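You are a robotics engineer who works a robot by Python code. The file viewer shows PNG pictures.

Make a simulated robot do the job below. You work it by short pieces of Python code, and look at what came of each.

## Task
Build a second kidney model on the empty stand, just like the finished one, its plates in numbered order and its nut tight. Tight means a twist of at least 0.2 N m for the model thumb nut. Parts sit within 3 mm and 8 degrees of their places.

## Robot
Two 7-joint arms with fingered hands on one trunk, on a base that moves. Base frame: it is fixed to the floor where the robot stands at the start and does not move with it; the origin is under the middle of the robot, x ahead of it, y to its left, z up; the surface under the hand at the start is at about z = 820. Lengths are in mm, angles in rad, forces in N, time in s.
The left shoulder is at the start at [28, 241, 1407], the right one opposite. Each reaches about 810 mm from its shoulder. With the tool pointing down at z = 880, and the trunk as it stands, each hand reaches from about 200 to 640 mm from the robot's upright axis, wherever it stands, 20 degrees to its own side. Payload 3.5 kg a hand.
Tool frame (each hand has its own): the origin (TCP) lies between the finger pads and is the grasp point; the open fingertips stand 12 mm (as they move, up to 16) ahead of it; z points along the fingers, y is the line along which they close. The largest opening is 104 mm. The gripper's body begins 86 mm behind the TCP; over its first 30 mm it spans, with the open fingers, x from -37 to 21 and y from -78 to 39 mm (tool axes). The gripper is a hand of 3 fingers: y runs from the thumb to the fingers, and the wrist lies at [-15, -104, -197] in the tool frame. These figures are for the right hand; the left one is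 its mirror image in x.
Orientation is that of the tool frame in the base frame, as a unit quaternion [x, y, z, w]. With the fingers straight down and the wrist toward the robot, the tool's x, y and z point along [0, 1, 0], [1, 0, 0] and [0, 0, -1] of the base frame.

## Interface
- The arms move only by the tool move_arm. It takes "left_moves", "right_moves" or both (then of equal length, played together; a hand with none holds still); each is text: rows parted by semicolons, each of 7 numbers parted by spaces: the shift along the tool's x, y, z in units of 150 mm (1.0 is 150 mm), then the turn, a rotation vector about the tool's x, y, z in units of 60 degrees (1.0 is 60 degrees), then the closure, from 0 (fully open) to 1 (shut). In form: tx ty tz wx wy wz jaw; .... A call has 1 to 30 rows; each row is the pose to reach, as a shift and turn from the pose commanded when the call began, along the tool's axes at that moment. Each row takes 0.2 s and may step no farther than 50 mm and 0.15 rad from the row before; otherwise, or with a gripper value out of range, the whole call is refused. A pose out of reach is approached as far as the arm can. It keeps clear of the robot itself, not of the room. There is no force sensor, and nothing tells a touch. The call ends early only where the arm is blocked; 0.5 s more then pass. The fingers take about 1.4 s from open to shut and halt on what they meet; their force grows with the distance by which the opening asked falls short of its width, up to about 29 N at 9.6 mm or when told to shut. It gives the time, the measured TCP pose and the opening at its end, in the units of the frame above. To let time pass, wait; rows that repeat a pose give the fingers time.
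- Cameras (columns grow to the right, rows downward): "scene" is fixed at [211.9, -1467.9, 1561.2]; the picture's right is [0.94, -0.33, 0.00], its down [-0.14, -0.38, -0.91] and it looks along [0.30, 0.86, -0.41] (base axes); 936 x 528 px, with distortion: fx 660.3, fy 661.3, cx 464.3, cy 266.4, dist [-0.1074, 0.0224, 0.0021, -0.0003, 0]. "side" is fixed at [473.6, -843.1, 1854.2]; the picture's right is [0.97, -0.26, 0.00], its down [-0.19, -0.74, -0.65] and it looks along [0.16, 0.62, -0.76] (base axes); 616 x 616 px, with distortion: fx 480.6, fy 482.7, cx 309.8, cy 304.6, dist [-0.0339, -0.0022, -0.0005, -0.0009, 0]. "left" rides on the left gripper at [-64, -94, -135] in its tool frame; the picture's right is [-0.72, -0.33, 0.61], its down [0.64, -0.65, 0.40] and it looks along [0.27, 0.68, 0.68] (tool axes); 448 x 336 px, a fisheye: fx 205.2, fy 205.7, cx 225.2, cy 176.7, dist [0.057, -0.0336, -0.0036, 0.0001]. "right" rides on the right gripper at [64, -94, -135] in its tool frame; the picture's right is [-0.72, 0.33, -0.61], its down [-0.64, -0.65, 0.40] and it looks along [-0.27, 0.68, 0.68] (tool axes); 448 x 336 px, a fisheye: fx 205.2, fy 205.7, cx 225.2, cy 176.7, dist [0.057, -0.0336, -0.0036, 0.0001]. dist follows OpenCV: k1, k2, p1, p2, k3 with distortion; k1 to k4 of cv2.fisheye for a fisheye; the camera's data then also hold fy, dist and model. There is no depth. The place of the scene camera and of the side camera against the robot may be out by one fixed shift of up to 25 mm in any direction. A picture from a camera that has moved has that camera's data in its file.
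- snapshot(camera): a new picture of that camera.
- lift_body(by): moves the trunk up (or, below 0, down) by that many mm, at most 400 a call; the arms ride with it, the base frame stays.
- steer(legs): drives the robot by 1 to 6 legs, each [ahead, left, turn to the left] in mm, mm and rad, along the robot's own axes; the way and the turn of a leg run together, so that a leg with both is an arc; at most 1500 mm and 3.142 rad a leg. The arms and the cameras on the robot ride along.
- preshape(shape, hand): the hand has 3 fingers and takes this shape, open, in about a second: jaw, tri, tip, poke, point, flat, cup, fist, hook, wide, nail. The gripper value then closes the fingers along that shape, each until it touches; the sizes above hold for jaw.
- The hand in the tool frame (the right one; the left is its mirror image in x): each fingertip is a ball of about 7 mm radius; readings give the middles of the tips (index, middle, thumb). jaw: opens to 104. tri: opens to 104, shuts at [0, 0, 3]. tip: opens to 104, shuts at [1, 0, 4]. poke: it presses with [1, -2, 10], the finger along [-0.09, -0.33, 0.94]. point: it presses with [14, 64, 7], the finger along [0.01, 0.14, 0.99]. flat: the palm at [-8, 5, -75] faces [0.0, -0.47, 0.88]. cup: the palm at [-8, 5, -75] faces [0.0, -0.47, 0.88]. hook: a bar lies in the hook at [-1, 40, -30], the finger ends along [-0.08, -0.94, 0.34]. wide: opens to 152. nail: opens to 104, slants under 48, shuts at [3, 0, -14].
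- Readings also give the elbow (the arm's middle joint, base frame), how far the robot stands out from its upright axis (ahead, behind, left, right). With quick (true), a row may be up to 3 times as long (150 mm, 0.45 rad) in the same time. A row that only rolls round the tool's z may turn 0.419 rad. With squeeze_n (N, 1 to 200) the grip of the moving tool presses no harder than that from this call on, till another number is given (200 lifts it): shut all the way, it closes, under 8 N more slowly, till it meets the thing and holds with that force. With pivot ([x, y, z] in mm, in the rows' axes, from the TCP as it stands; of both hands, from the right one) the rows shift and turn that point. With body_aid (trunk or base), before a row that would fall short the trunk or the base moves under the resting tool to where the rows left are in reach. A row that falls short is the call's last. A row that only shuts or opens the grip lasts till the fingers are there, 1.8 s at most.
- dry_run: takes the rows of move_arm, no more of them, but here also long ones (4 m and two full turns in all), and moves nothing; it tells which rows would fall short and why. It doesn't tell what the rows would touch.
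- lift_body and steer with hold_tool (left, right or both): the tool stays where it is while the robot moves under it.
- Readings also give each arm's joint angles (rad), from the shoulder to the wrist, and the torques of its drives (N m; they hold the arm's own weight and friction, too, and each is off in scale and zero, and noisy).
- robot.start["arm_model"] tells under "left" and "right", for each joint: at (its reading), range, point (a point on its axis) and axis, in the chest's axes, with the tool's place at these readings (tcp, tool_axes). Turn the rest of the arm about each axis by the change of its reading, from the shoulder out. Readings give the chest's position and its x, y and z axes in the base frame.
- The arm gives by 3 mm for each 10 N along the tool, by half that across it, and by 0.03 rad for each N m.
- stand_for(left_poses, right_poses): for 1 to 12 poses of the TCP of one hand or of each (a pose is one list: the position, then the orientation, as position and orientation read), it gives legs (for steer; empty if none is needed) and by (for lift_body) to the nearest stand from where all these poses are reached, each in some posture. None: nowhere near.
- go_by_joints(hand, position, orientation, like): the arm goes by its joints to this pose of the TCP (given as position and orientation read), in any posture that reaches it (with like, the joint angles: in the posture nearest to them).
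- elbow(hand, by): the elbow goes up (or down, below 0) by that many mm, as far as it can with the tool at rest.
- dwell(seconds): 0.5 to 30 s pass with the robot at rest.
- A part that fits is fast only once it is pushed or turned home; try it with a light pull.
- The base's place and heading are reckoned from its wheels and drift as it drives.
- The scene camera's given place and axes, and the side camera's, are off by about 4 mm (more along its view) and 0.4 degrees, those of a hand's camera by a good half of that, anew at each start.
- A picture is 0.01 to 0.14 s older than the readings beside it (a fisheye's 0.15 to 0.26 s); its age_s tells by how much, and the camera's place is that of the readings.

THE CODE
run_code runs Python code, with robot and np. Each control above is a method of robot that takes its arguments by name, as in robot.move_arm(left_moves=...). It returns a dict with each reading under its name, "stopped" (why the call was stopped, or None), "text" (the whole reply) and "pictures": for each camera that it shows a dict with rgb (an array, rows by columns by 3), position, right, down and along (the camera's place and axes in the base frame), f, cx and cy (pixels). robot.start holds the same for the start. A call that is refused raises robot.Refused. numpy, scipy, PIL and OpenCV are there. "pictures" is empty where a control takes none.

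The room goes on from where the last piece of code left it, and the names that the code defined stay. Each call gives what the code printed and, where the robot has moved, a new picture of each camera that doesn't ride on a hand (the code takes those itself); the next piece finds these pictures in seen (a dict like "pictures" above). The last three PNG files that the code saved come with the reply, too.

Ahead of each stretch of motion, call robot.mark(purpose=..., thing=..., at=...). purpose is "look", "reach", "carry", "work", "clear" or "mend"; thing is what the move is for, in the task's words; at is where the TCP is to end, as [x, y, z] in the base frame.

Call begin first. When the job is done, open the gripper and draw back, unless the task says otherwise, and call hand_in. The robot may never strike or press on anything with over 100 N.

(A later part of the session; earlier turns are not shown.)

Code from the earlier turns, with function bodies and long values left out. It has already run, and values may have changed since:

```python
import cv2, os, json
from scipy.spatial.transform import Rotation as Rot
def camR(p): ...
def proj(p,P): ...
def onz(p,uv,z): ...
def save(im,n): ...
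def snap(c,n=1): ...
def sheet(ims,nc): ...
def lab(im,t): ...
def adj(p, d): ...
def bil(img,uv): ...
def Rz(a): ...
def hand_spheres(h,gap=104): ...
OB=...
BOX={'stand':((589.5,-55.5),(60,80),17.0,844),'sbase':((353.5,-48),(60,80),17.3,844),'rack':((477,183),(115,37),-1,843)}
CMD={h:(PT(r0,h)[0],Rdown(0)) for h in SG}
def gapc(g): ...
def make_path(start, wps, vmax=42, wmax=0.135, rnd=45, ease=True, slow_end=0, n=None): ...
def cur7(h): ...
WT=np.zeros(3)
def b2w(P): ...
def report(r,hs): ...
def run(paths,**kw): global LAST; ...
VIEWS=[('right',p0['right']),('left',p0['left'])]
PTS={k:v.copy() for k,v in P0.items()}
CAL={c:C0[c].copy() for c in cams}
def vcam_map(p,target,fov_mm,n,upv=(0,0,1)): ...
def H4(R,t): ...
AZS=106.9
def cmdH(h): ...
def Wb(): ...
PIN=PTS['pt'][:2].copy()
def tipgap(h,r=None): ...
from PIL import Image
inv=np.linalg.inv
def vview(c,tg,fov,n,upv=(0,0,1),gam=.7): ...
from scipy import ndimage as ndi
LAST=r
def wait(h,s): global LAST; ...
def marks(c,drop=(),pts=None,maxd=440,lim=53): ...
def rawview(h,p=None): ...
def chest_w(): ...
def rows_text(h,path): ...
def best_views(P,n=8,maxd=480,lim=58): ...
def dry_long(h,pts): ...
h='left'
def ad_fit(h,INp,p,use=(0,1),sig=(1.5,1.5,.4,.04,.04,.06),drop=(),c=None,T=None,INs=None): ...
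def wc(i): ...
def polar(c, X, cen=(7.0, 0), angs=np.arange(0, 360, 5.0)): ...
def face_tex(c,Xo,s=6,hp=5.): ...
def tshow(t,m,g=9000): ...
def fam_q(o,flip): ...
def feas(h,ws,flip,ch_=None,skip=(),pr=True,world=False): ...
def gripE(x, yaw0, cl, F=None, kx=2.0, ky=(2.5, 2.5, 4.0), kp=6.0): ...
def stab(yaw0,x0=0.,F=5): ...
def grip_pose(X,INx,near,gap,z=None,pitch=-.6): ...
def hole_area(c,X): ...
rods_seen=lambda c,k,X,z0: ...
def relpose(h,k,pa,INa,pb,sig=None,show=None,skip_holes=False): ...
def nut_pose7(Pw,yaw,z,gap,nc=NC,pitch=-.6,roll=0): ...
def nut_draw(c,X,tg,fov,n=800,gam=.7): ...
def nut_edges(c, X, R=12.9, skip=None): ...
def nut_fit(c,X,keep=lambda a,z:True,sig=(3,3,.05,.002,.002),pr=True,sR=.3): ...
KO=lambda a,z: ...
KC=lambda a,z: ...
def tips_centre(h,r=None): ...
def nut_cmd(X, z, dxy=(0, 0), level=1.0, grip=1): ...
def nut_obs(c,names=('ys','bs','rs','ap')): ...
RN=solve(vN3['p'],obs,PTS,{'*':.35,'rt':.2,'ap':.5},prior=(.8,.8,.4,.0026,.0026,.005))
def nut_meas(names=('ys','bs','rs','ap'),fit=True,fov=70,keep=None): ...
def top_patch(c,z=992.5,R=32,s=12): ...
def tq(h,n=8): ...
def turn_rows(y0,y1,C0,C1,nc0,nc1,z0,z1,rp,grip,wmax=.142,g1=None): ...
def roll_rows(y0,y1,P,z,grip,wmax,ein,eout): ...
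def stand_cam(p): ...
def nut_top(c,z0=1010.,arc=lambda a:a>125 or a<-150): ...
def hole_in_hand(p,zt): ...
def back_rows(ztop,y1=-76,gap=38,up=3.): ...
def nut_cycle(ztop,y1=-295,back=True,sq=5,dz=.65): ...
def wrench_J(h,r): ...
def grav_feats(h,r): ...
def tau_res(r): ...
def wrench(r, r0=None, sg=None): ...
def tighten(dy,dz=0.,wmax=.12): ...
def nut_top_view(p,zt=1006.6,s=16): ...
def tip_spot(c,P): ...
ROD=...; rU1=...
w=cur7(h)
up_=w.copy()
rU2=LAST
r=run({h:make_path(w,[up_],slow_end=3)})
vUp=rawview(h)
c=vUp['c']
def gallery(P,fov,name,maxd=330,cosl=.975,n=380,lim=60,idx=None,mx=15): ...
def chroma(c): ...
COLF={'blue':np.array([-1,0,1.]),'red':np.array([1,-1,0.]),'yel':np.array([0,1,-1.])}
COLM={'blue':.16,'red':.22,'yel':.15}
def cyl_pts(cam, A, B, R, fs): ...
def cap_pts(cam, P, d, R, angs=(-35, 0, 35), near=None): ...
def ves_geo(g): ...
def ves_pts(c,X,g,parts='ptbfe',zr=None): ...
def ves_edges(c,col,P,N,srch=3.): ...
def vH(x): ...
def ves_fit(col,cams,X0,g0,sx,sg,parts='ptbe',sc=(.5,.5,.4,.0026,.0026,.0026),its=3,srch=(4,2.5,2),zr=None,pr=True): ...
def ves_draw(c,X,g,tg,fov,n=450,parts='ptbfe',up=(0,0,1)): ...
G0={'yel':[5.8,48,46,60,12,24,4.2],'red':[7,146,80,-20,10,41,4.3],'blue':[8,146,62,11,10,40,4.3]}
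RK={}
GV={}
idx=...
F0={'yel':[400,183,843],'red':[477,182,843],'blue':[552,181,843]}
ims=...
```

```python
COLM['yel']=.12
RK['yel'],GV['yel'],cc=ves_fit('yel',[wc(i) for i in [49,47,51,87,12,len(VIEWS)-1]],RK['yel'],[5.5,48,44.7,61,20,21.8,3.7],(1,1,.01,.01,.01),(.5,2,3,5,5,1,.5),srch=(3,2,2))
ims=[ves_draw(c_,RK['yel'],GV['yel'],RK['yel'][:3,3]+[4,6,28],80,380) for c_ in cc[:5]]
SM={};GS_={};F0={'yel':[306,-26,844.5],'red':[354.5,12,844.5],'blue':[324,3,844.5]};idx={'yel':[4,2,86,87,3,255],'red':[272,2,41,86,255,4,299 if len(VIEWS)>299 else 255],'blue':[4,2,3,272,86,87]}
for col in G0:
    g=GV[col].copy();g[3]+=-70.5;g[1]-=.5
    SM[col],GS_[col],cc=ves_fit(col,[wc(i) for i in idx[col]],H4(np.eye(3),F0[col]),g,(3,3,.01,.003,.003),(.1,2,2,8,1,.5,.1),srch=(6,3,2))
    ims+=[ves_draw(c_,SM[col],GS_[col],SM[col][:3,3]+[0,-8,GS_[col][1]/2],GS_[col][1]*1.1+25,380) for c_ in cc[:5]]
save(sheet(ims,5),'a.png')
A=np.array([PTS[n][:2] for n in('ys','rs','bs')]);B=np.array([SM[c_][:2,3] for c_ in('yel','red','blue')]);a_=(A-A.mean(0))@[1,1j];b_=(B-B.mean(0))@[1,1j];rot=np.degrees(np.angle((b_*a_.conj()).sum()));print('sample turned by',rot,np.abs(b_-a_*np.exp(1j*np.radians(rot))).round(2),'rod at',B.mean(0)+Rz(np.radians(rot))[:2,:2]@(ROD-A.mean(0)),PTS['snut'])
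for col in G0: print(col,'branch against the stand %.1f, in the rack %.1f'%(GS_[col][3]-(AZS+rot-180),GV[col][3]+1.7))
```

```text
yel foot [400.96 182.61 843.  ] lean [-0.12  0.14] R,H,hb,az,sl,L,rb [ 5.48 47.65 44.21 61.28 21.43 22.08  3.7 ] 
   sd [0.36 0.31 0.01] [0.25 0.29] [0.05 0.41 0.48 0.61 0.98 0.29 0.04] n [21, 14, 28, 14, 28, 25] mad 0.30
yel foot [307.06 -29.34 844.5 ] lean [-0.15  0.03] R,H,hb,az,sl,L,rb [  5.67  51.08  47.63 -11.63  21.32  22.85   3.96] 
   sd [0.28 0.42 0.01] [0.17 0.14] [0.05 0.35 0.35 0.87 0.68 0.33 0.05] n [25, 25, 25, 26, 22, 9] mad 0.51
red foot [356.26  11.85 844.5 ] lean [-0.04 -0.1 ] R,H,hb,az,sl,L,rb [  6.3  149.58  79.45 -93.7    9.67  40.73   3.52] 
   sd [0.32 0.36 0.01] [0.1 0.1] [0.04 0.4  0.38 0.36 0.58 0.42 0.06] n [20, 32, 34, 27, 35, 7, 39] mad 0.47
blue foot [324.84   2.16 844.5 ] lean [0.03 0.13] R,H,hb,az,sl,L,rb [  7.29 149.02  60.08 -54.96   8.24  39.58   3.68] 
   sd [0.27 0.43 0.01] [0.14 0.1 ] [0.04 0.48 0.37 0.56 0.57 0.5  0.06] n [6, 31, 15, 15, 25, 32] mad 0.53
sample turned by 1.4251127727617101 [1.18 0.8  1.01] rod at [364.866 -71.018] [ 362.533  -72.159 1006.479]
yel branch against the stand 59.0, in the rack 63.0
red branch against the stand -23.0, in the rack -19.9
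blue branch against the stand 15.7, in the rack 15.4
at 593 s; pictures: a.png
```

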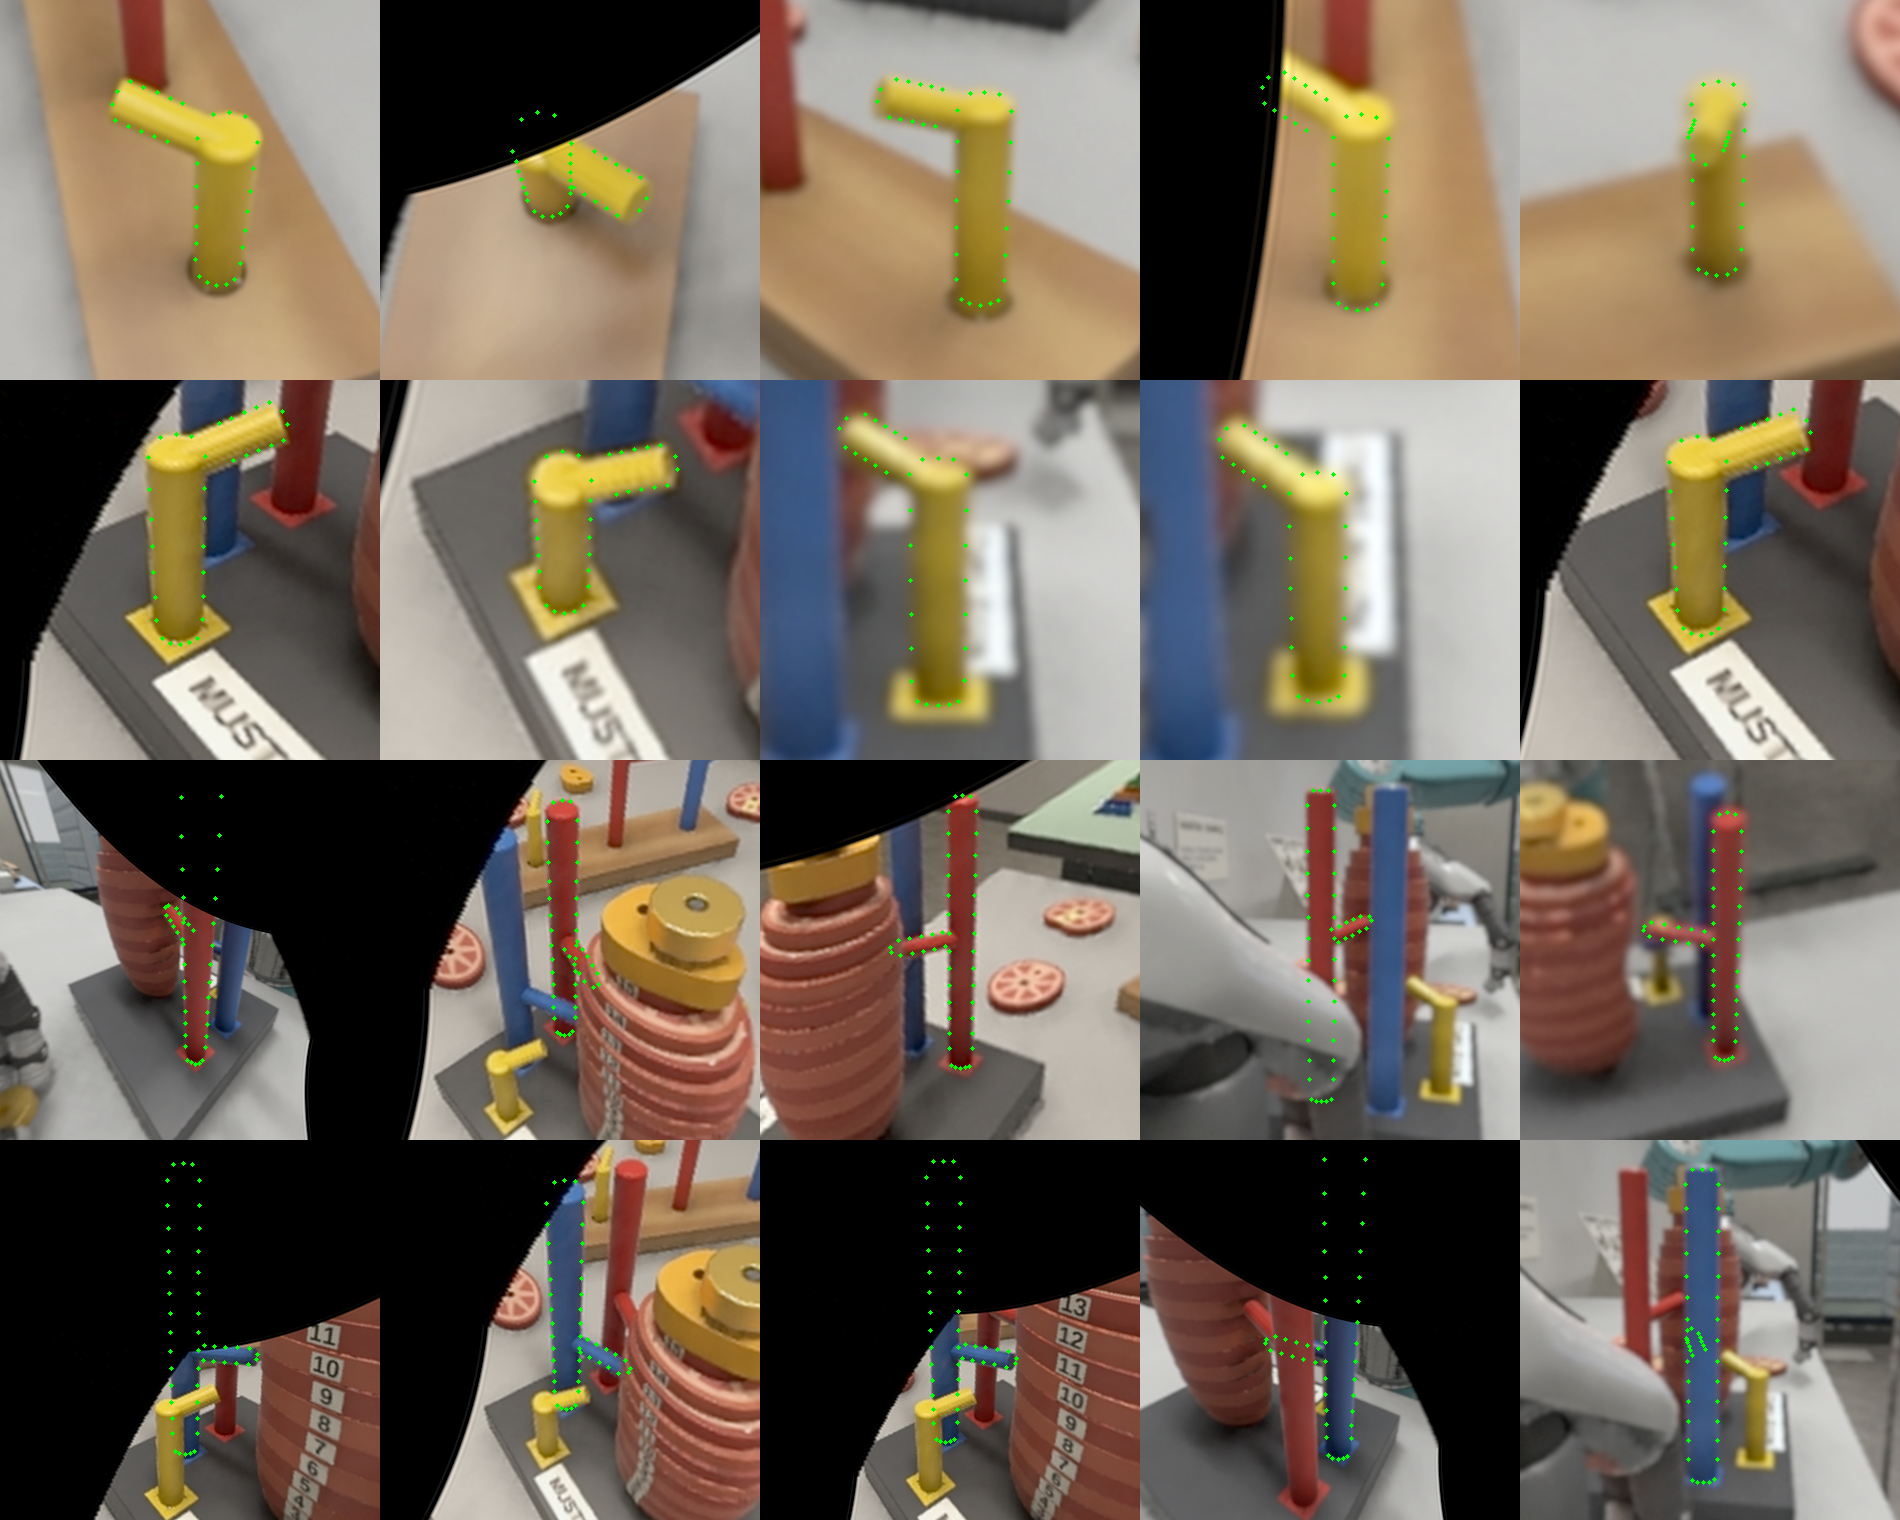

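```python
import inspect
print(ROD,PIN,AZS,RN)
print({k:np.round(v,1) for k,v in PTS.items()})
for k,v in OB.items(): print(k,np.round(v[0],1),np.round(v[1],1),v[2])
print(BOX)
print(RK); print(GV); print(SM); print(GS_)
print(cur7('left'),cur7('right'),WT)
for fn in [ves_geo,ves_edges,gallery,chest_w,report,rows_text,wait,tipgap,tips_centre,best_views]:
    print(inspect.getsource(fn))
```

```text
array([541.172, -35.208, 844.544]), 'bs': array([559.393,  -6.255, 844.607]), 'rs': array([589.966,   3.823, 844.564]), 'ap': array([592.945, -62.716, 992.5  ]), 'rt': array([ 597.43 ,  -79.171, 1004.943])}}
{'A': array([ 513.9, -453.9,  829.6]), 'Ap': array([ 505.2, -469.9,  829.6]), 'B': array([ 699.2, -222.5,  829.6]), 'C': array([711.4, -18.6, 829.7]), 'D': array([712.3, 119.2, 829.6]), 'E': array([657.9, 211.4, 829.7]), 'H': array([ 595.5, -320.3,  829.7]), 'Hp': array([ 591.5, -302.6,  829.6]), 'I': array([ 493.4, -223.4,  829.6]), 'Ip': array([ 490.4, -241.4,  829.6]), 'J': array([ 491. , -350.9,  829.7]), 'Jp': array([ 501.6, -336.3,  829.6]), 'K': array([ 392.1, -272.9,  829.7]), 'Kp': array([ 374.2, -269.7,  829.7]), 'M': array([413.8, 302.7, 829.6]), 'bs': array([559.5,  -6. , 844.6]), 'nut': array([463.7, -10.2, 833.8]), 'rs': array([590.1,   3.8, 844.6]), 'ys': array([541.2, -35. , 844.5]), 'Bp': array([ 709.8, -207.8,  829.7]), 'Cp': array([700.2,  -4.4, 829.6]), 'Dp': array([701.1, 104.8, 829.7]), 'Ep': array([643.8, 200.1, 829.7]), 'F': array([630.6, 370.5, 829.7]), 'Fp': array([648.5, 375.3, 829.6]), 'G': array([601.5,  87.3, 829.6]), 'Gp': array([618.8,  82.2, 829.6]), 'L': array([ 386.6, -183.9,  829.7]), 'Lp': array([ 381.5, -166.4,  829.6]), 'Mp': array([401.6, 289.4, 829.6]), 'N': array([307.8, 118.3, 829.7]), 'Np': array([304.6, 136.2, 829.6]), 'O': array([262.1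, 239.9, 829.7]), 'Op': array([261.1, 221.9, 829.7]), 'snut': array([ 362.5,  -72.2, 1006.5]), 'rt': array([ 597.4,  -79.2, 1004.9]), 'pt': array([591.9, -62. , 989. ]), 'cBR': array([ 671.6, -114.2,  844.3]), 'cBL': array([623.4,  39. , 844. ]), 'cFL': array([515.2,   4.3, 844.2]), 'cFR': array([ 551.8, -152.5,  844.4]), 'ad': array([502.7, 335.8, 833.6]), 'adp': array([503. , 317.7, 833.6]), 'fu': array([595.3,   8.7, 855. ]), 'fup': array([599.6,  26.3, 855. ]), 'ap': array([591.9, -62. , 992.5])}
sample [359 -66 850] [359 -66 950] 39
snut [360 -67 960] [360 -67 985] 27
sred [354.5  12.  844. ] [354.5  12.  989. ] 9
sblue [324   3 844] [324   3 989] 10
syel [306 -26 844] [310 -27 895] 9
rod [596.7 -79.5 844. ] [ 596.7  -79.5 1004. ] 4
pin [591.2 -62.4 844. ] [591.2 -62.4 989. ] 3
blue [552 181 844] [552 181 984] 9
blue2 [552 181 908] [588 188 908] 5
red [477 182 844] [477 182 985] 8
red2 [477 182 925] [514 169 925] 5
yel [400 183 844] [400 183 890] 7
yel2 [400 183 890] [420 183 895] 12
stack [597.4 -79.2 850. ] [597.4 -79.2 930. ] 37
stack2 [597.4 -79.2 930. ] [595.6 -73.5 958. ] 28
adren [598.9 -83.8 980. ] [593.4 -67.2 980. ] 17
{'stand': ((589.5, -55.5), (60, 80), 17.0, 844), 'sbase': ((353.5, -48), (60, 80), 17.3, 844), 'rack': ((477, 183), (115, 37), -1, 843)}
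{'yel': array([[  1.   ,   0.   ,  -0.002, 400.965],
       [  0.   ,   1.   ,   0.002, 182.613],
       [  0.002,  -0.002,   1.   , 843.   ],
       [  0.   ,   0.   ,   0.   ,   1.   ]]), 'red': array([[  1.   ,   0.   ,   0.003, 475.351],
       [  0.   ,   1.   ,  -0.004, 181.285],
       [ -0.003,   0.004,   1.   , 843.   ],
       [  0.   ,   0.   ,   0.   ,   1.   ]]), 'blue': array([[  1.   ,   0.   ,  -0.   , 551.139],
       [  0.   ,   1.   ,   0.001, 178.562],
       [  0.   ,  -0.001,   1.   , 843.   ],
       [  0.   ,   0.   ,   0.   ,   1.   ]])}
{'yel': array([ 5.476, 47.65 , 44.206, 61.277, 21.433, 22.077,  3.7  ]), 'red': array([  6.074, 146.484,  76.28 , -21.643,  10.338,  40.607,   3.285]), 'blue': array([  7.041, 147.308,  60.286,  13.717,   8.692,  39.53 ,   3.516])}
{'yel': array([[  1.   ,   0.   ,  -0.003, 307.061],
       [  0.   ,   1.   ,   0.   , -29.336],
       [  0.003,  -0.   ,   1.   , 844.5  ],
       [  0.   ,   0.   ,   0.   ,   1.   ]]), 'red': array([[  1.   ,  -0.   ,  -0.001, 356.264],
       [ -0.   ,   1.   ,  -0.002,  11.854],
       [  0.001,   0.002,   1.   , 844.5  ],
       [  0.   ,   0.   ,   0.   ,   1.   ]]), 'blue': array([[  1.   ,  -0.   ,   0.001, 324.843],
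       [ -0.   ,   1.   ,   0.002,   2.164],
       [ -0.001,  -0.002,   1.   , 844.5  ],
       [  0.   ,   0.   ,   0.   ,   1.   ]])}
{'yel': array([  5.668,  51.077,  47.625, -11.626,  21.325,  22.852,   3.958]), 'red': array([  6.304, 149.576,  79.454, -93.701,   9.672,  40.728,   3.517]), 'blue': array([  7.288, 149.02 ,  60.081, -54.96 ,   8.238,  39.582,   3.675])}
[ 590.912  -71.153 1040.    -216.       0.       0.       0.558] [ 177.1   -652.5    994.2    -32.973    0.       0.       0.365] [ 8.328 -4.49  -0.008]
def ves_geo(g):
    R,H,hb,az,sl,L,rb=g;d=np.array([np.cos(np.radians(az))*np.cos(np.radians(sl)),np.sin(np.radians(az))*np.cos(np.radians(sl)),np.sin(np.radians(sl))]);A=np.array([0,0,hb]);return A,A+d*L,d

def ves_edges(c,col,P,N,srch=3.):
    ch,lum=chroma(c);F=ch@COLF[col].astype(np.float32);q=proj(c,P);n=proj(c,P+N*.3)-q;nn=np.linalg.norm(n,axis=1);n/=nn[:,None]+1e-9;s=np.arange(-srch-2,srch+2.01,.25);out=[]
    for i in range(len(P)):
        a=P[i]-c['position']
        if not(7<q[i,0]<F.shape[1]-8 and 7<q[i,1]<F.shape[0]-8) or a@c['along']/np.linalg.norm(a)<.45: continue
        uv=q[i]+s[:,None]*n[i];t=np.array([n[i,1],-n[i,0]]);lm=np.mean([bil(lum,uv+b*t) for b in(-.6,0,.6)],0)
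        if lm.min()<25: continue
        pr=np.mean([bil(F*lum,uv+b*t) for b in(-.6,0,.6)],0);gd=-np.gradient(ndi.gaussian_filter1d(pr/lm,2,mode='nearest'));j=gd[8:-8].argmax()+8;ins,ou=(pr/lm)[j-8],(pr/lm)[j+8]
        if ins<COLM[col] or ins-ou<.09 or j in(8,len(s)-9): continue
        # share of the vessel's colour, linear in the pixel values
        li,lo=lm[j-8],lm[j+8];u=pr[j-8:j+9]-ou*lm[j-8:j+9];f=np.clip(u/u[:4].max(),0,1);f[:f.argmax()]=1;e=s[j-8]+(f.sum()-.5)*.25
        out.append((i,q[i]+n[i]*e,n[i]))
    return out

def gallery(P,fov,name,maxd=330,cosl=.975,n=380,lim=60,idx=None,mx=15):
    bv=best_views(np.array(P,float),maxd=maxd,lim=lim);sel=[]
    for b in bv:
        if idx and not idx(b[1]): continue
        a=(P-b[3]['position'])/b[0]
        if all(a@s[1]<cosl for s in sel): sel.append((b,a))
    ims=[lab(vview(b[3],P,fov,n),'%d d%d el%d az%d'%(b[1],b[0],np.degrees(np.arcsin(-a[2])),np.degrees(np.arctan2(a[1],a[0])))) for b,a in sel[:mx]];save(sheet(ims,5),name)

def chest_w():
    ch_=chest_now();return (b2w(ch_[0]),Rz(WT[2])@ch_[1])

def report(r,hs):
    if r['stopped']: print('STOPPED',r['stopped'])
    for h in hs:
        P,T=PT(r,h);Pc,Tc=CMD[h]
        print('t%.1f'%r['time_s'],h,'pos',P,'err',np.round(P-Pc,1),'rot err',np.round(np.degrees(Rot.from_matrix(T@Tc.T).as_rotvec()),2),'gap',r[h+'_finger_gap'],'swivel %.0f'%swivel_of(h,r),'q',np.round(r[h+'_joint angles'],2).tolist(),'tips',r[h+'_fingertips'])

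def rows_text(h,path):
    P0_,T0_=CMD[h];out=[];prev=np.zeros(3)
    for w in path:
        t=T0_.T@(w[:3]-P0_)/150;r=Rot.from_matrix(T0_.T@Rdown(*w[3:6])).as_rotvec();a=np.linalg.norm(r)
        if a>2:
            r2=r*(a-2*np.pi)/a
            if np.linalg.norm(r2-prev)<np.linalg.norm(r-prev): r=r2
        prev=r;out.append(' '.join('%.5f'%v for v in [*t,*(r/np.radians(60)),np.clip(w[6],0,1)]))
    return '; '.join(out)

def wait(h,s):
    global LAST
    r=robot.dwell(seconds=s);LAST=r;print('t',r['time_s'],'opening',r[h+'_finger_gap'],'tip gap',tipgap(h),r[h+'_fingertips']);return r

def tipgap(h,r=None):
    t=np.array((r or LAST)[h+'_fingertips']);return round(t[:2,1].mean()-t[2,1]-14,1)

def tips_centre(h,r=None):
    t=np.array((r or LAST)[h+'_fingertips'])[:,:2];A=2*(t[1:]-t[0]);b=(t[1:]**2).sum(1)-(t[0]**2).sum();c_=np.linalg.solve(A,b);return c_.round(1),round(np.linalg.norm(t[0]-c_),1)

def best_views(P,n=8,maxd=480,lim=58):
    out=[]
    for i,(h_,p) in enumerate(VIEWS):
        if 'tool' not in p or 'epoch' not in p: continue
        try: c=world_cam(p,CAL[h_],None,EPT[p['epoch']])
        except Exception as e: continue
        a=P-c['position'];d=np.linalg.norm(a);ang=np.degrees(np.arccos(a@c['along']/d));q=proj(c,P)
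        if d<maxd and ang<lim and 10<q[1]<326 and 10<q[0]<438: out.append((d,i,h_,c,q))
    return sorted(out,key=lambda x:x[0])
at 593 s; pictures: none, as the robot has not moved
```

```python
sc_=adj(snap('scene',5),CAL['scene']);sd_=adj(snap('side',5),CAL['side'])
vNow=rawview('left')
save(np.array(Image.fromarray(sd_['rgb']).resize((1232,1232),Image.LANCZOS)),'a.png')
save(np.array(Image.fromarray(vNow['p']['rgb']).resize((1344,1008),Image.LANCZOS)),'b.png')
save(sheet([vview(sc_,(480,20,900),520,950),vview(sd_,(480,20,900),520,950)],2),'c.png')
print(vNow['c']['position'],len(VIEWS))
```

```text
[ 710.573  -82.    1172.445] 314
at 593 s; pictures: a.png, b.png, c.png
```

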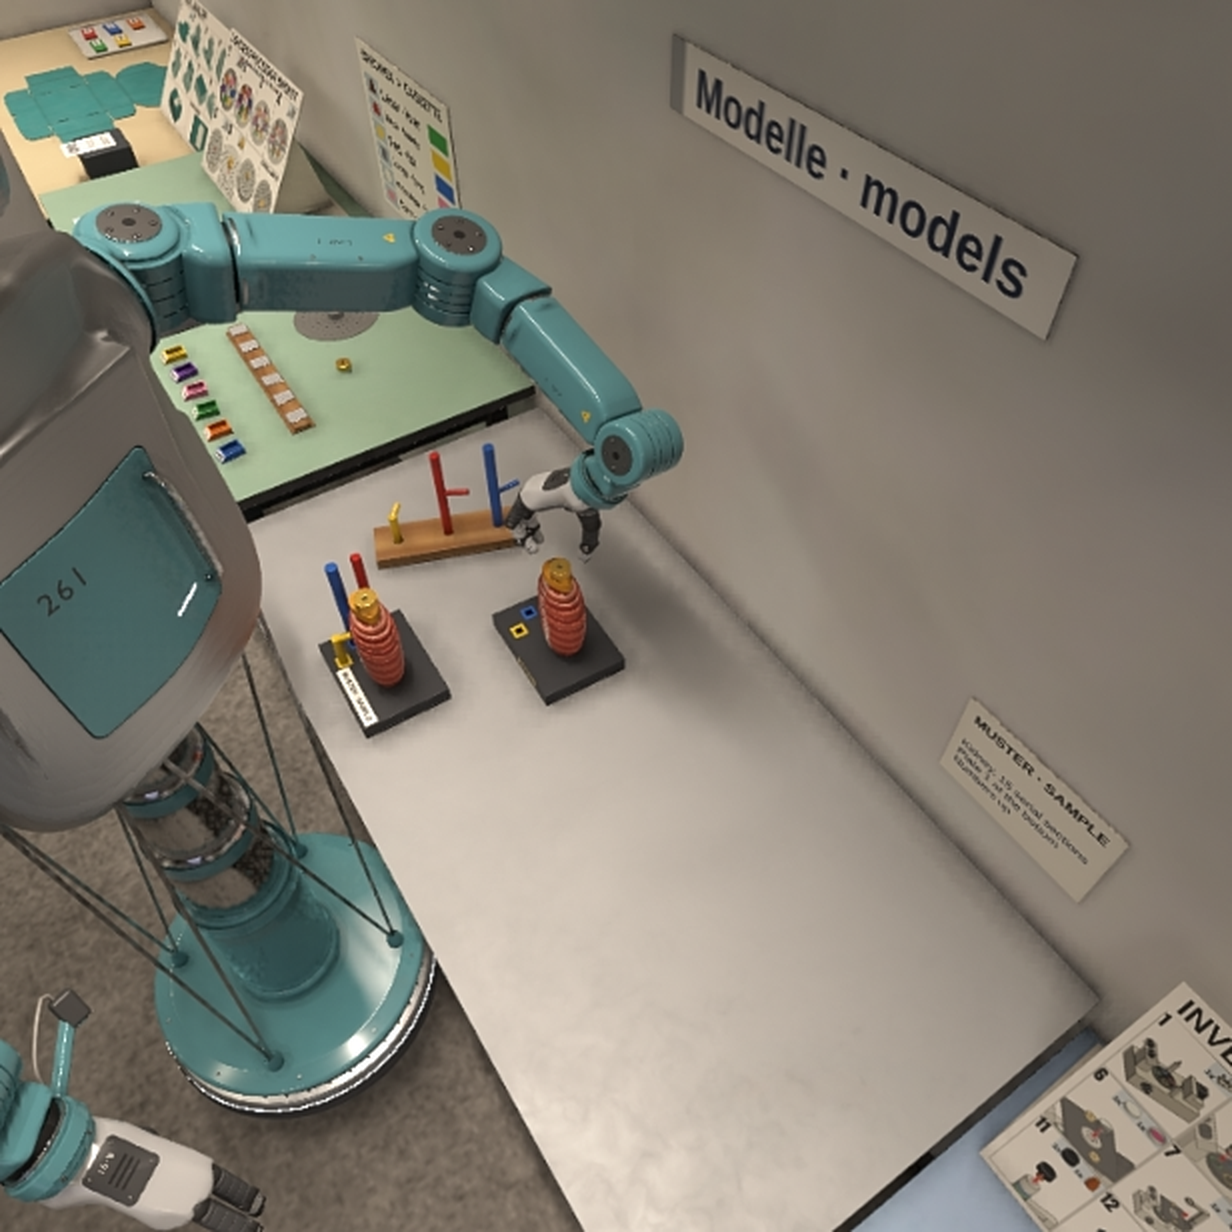

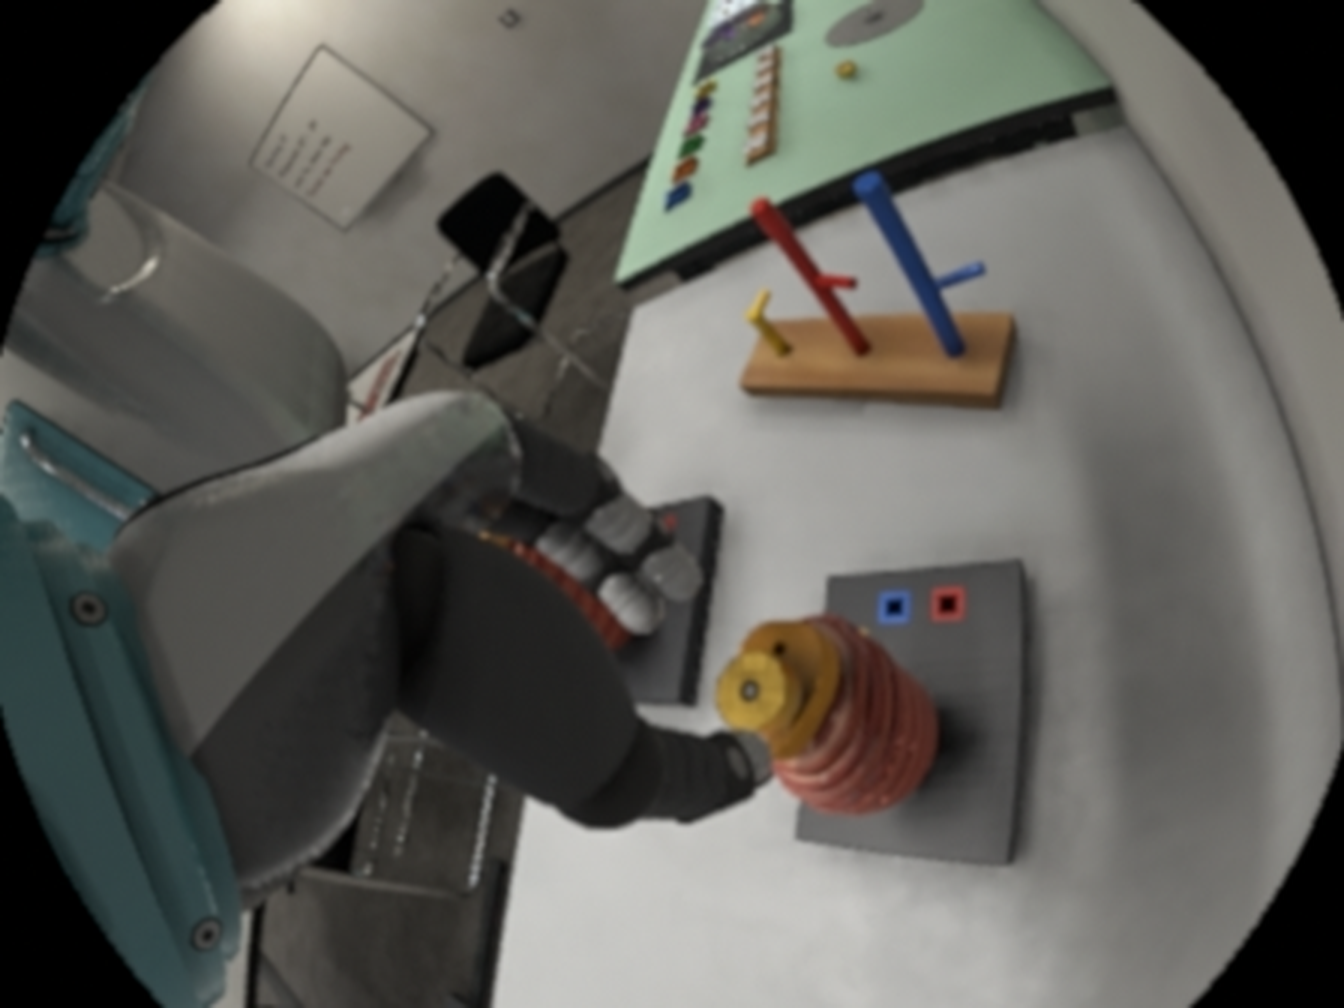

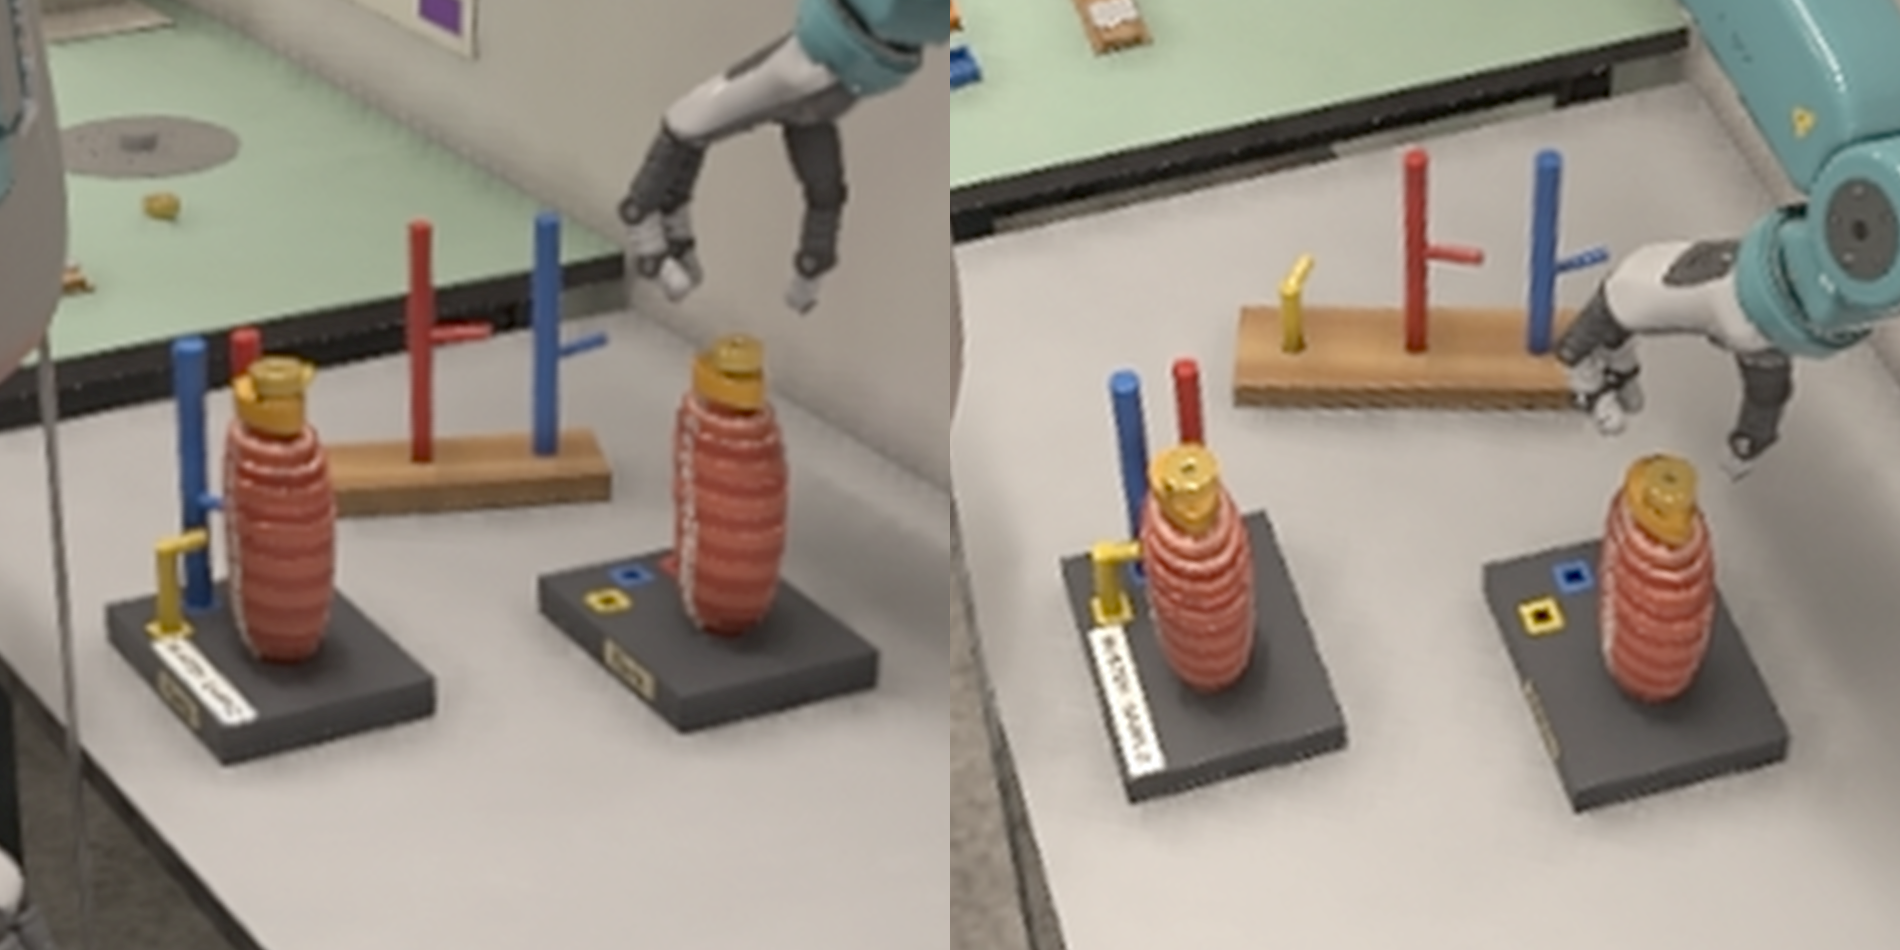

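```python
from scipy.optimize import least_squares
from scipy.special import erf
def sock_fit(c,P,az,free_sz=False,R=13,mask=None,sz=(9.5,4.7),pr=False):
    # render and compare: a square frame with a dark hole, at the height of P
    P=np.array(P,float);q=proj(c,P+np.array([[a,b,0] for a in(-R*1.5,R*1.5) for b in(-R*1.5,R*1.5)]));x0,y0=np.floor(q.min(0)).astype(int)-3;x1,y1=np.ceil(q.max(0)).astype(int)+3
    ss=4;xs=np.arange(x0*ss,(x1+1)*ss)/ss-(ss-1)/2/ss;ys=np.arange(y0*ss,(y1+1)*ss)/ss-(ss-1)/2/ss;U,V=np.meshgrid(xs,ys);G=onz(c,np.stack([U,V],-1),P[2])[...,:2]
    Gp=G.reshape(len(ys)//ss,ss,len(xs)//ss,ss,2).mean((1,3));im=c['rgb'][y0:y1+1,x0:x1+1].astype(float)
    def loc(G,x):
        a=np.radians(x[2]);d=G-x[:2];return np.maximum(np.abs(d@[np.cos(a),np.sin(a)]),np.abs(d@[-np.sin(a),np.cos(a)]))
    x=np.r_[P[:2],az,.8,sz];w_=np.linalg.norm(G[0,1]-G[0,0])*.7
    for it in range(2):
        m=loc(Gp,x)<R
        if mask is not None: m&=mask(Gp)
        def f(x):
            d=loc(G,x);A=[]
            for s in x[4:6]:
                k=np.clip(.5+(s-d)/w_/2,0,1);k=ndi.gaussian_filter(k,abs(x[3])*ss,mode='nearest');A.append(k.reshape(len(ys)//ss,ss,len(xs)//ss,ss).mean((1,3))[m])
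            A=np.c_[np.ones(m.sum()),A[0],A[1]];co=np.linalg.lstsq(A,im[m],rcond=None)[0];return np.r_[(A@co-im[m]).ravel(),(x[4:6]-sz)*(3 if free_sz else 300)]
        o=least_squares(f,x,x_scale=[1,1,5,.3,.3,.3],loss='soft_l1',f_scale=6,diff_step=None);x=o.x
    if pr: print(x.round(2),'rms %.1f'%np.sqrt(np.mean(o.fun**2)))
    return x
old={'ys':PTS['ys'].copy(),'bs':PTS['bs'].copy(),'rs':PTS['rs'].copy()}
for nm,c,ks in [('scene',sc_,['ys','bs']),('side',sd_,['ys','bs']),('hand',vNow['c'],['bs','rs'])]:
    for k in ks:
        print(nm,k,end=' ');x=sock_fit(c,old[k]+[2.5,-.5,0],106,True,pr=True);print('    d',(x[:2]-old[k][:2]).round(2))
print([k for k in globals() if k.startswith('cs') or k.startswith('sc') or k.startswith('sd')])
```

```text
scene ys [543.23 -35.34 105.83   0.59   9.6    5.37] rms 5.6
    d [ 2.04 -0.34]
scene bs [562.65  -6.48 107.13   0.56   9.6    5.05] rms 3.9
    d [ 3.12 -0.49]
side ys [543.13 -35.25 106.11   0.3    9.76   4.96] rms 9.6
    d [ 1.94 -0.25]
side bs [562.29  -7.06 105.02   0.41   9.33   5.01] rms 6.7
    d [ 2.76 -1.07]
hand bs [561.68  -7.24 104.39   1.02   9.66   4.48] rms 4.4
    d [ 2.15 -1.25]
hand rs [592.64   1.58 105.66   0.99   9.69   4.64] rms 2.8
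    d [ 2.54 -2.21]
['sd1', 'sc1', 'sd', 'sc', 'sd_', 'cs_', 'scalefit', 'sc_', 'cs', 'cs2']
at 593 s; pictures: none, as the robot has not moved
```

```python
for nm in ['sd1','sc1','sd','sc']:
    c=globals()[nm]
    try:
        print(nm,type(c),c['rgb'].shape,np.round(c['position'],1))
    except Exception as e: print(nm,e)
print(np.round(sc_['position'],1),np.round(sd_['position'],1))
for nm,cal in [('sd1','side'),('sc1','scene')]:
    c=globals()[nm];c=adj(c,CAL[cal]) if np.linalg.norm(np.array(c['position'])-np.array(robot.start['pictures'][cal]['position']))<.01 else c
    for k in ['ys','bs','rs']:
        print(nm,k,end=' ');x=sock_fit(c,old[k],108,True,pr=True);print('    d',(x[:2]-old[k][:2]).round(2))
bv=best_views(old['bs'],maxd=300)
print([(int(b[0]),b[1],b[2]) for b in bv[:40]])
```

```text
sd1 <class 'dict'> (616, 616, 3) [ 473.6 -843.1 1854.2]
sc1 <class 'dict'> (528, 936, 3) [  211.9 -1467.9  1561.2]
sd only integers, slices (`:`), ellipsis (`...`), numpy.newaxis (`None`) and integer or boolean arrays are valid indices
sc only integers, slices (`:`), ellipsis (`...`), numpy.newaxis (`None`) and integer or boolean arrays are valid indices
[  205.4 -1494.3  1572.8] [ 466.8 -868.4 1866.3]
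sd1 ys [541.37 -34.77 108.37  -0.33   9.81   4.87] rms 9.8
    d [0.18 0.23]
sd1 bs [559.49  -6.07 109.07   0.44   9.17   5.09] rms 4.0
    d [-0.04 -0.08]
sd1 rs [590.14   3.62 106.93   0.42   9.48   5.03] rms 8.8
    d [ 0.05 -0.17]
sc1 ys [541.32 -35.05 108.27   0.49   9.66   5.28] rms 6.0
    d [ 0.13 -0.05]
sc1 bs [559.77  -5.54 110.98   0.55   9.45   4.89] rms 2.8
    d [0.24 0.44]
sc1 rs [589.89   3.98 114.45   0.53   9.04   5.7 ] rms 4.9
    d [-0.2   0.19]
[(157, 20, 'left'), (159, 21, 'left'), (159, 22, 'left'), (177, 19, 'left'), (181, 23, 'left'), (216, 274, 'left'), (218, 273, 'left'), (221, 271, 'left'), (221, 272, 'left'), (228, 275, 'left'), (229, 93, 'left'), (233, 74, 'left'), (234, 56, 'left'), (234, 57, 'left'), (235, 197, 'left'), (238, 270, 'left'), (239, 141, 'left'), (246, 9, 'right'), (247, 170, 'left'), (251, 155, 'left'), (264, 8, 'right'), (270, 221, 'left'), (275, 161, 'left'), (275, 160, 'left'), (276, 162, 'left'), (276, 159, 'left'), (276, 181, 'left'), (280, 163, 'left'), (280, 164, 'left'), (280, 268, 'left'), (281, 140, 'left'), (281, 72, 'left'), (281, 71, 'left'), (284, 92, 'left'), (284, 158, 'left'), (285, 196, 'left'), (286, 267, 'left'), (287, 69, 'left'), (287, 245, 'left'), (288, 41, 'right')]
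at 593 s; pictures: none, as the robot has not moved
```

```python
ROD_old,PIN_old,AZS_old=np.array(ROD).copy(),np.array(PIN).copy(),AZS
def stand_move(P):
    P=np.array(P,float);Q=P.copy();Q[:2]=old['bs'][:2]+[2.8,-.95]+Rz(np.radians(-1.9))[:2,:2]@(P[:2]-old['bs'][:2]);return Q
for k in old: PTS[k]=stand_move(old[k])
ROD=stand_move(ROD_old);PIN=stand_move(PIN_old);AZS=AZS_old-1.9
print(ROD,PIN,AZS,{k:PTS[k].round(2) for k in old})
for k in ['rod','pin','stack','stack2','adren']: OB[k]=(stand_move(OB[k][0]),stand_move(OB[k][1]),OB[k][2])
BOX['stand']=(tuple(stand_move(BOX['stand'][0])),(60,80),15.1,844)
tcp=b2w(CMD['left'][0]);Hn=Wb()@cmdH('left')
def drawsph(c,tg,fov,n,H,gap):
    im=vview(c,tg,fov,n).copy();f,_=vcam_map(c,tg,fov,n)
    for s in hand_spheres('left',gap)[:19]:
        cv2.circle(im,tuple(np.round(f(H[:3,:3]@s[:3]+H[:3,3])).astype(int)),int(s[3]/fov*n),(0,255,0),1)
    return im
save(sheet([vview(sc_,tcp+[0,0,40],180,900),drawsph(sc_,tcp+[0,0,40],180,900,Hn,46)],2),'a.png')
save(vview(vNow['c'],tcp+[0,0,15],130,900),'b.png')
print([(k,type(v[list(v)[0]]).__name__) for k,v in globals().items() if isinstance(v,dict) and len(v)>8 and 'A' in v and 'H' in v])
```

```text
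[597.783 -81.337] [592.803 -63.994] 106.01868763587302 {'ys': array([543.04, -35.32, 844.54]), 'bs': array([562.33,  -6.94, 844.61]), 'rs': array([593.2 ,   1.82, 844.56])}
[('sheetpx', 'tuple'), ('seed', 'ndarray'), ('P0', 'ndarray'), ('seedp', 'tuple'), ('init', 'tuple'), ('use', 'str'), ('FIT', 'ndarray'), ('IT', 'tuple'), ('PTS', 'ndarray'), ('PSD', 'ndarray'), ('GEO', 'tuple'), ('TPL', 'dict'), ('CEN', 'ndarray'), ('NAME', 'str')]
at 593 s; pictures: a.png, b.png
```

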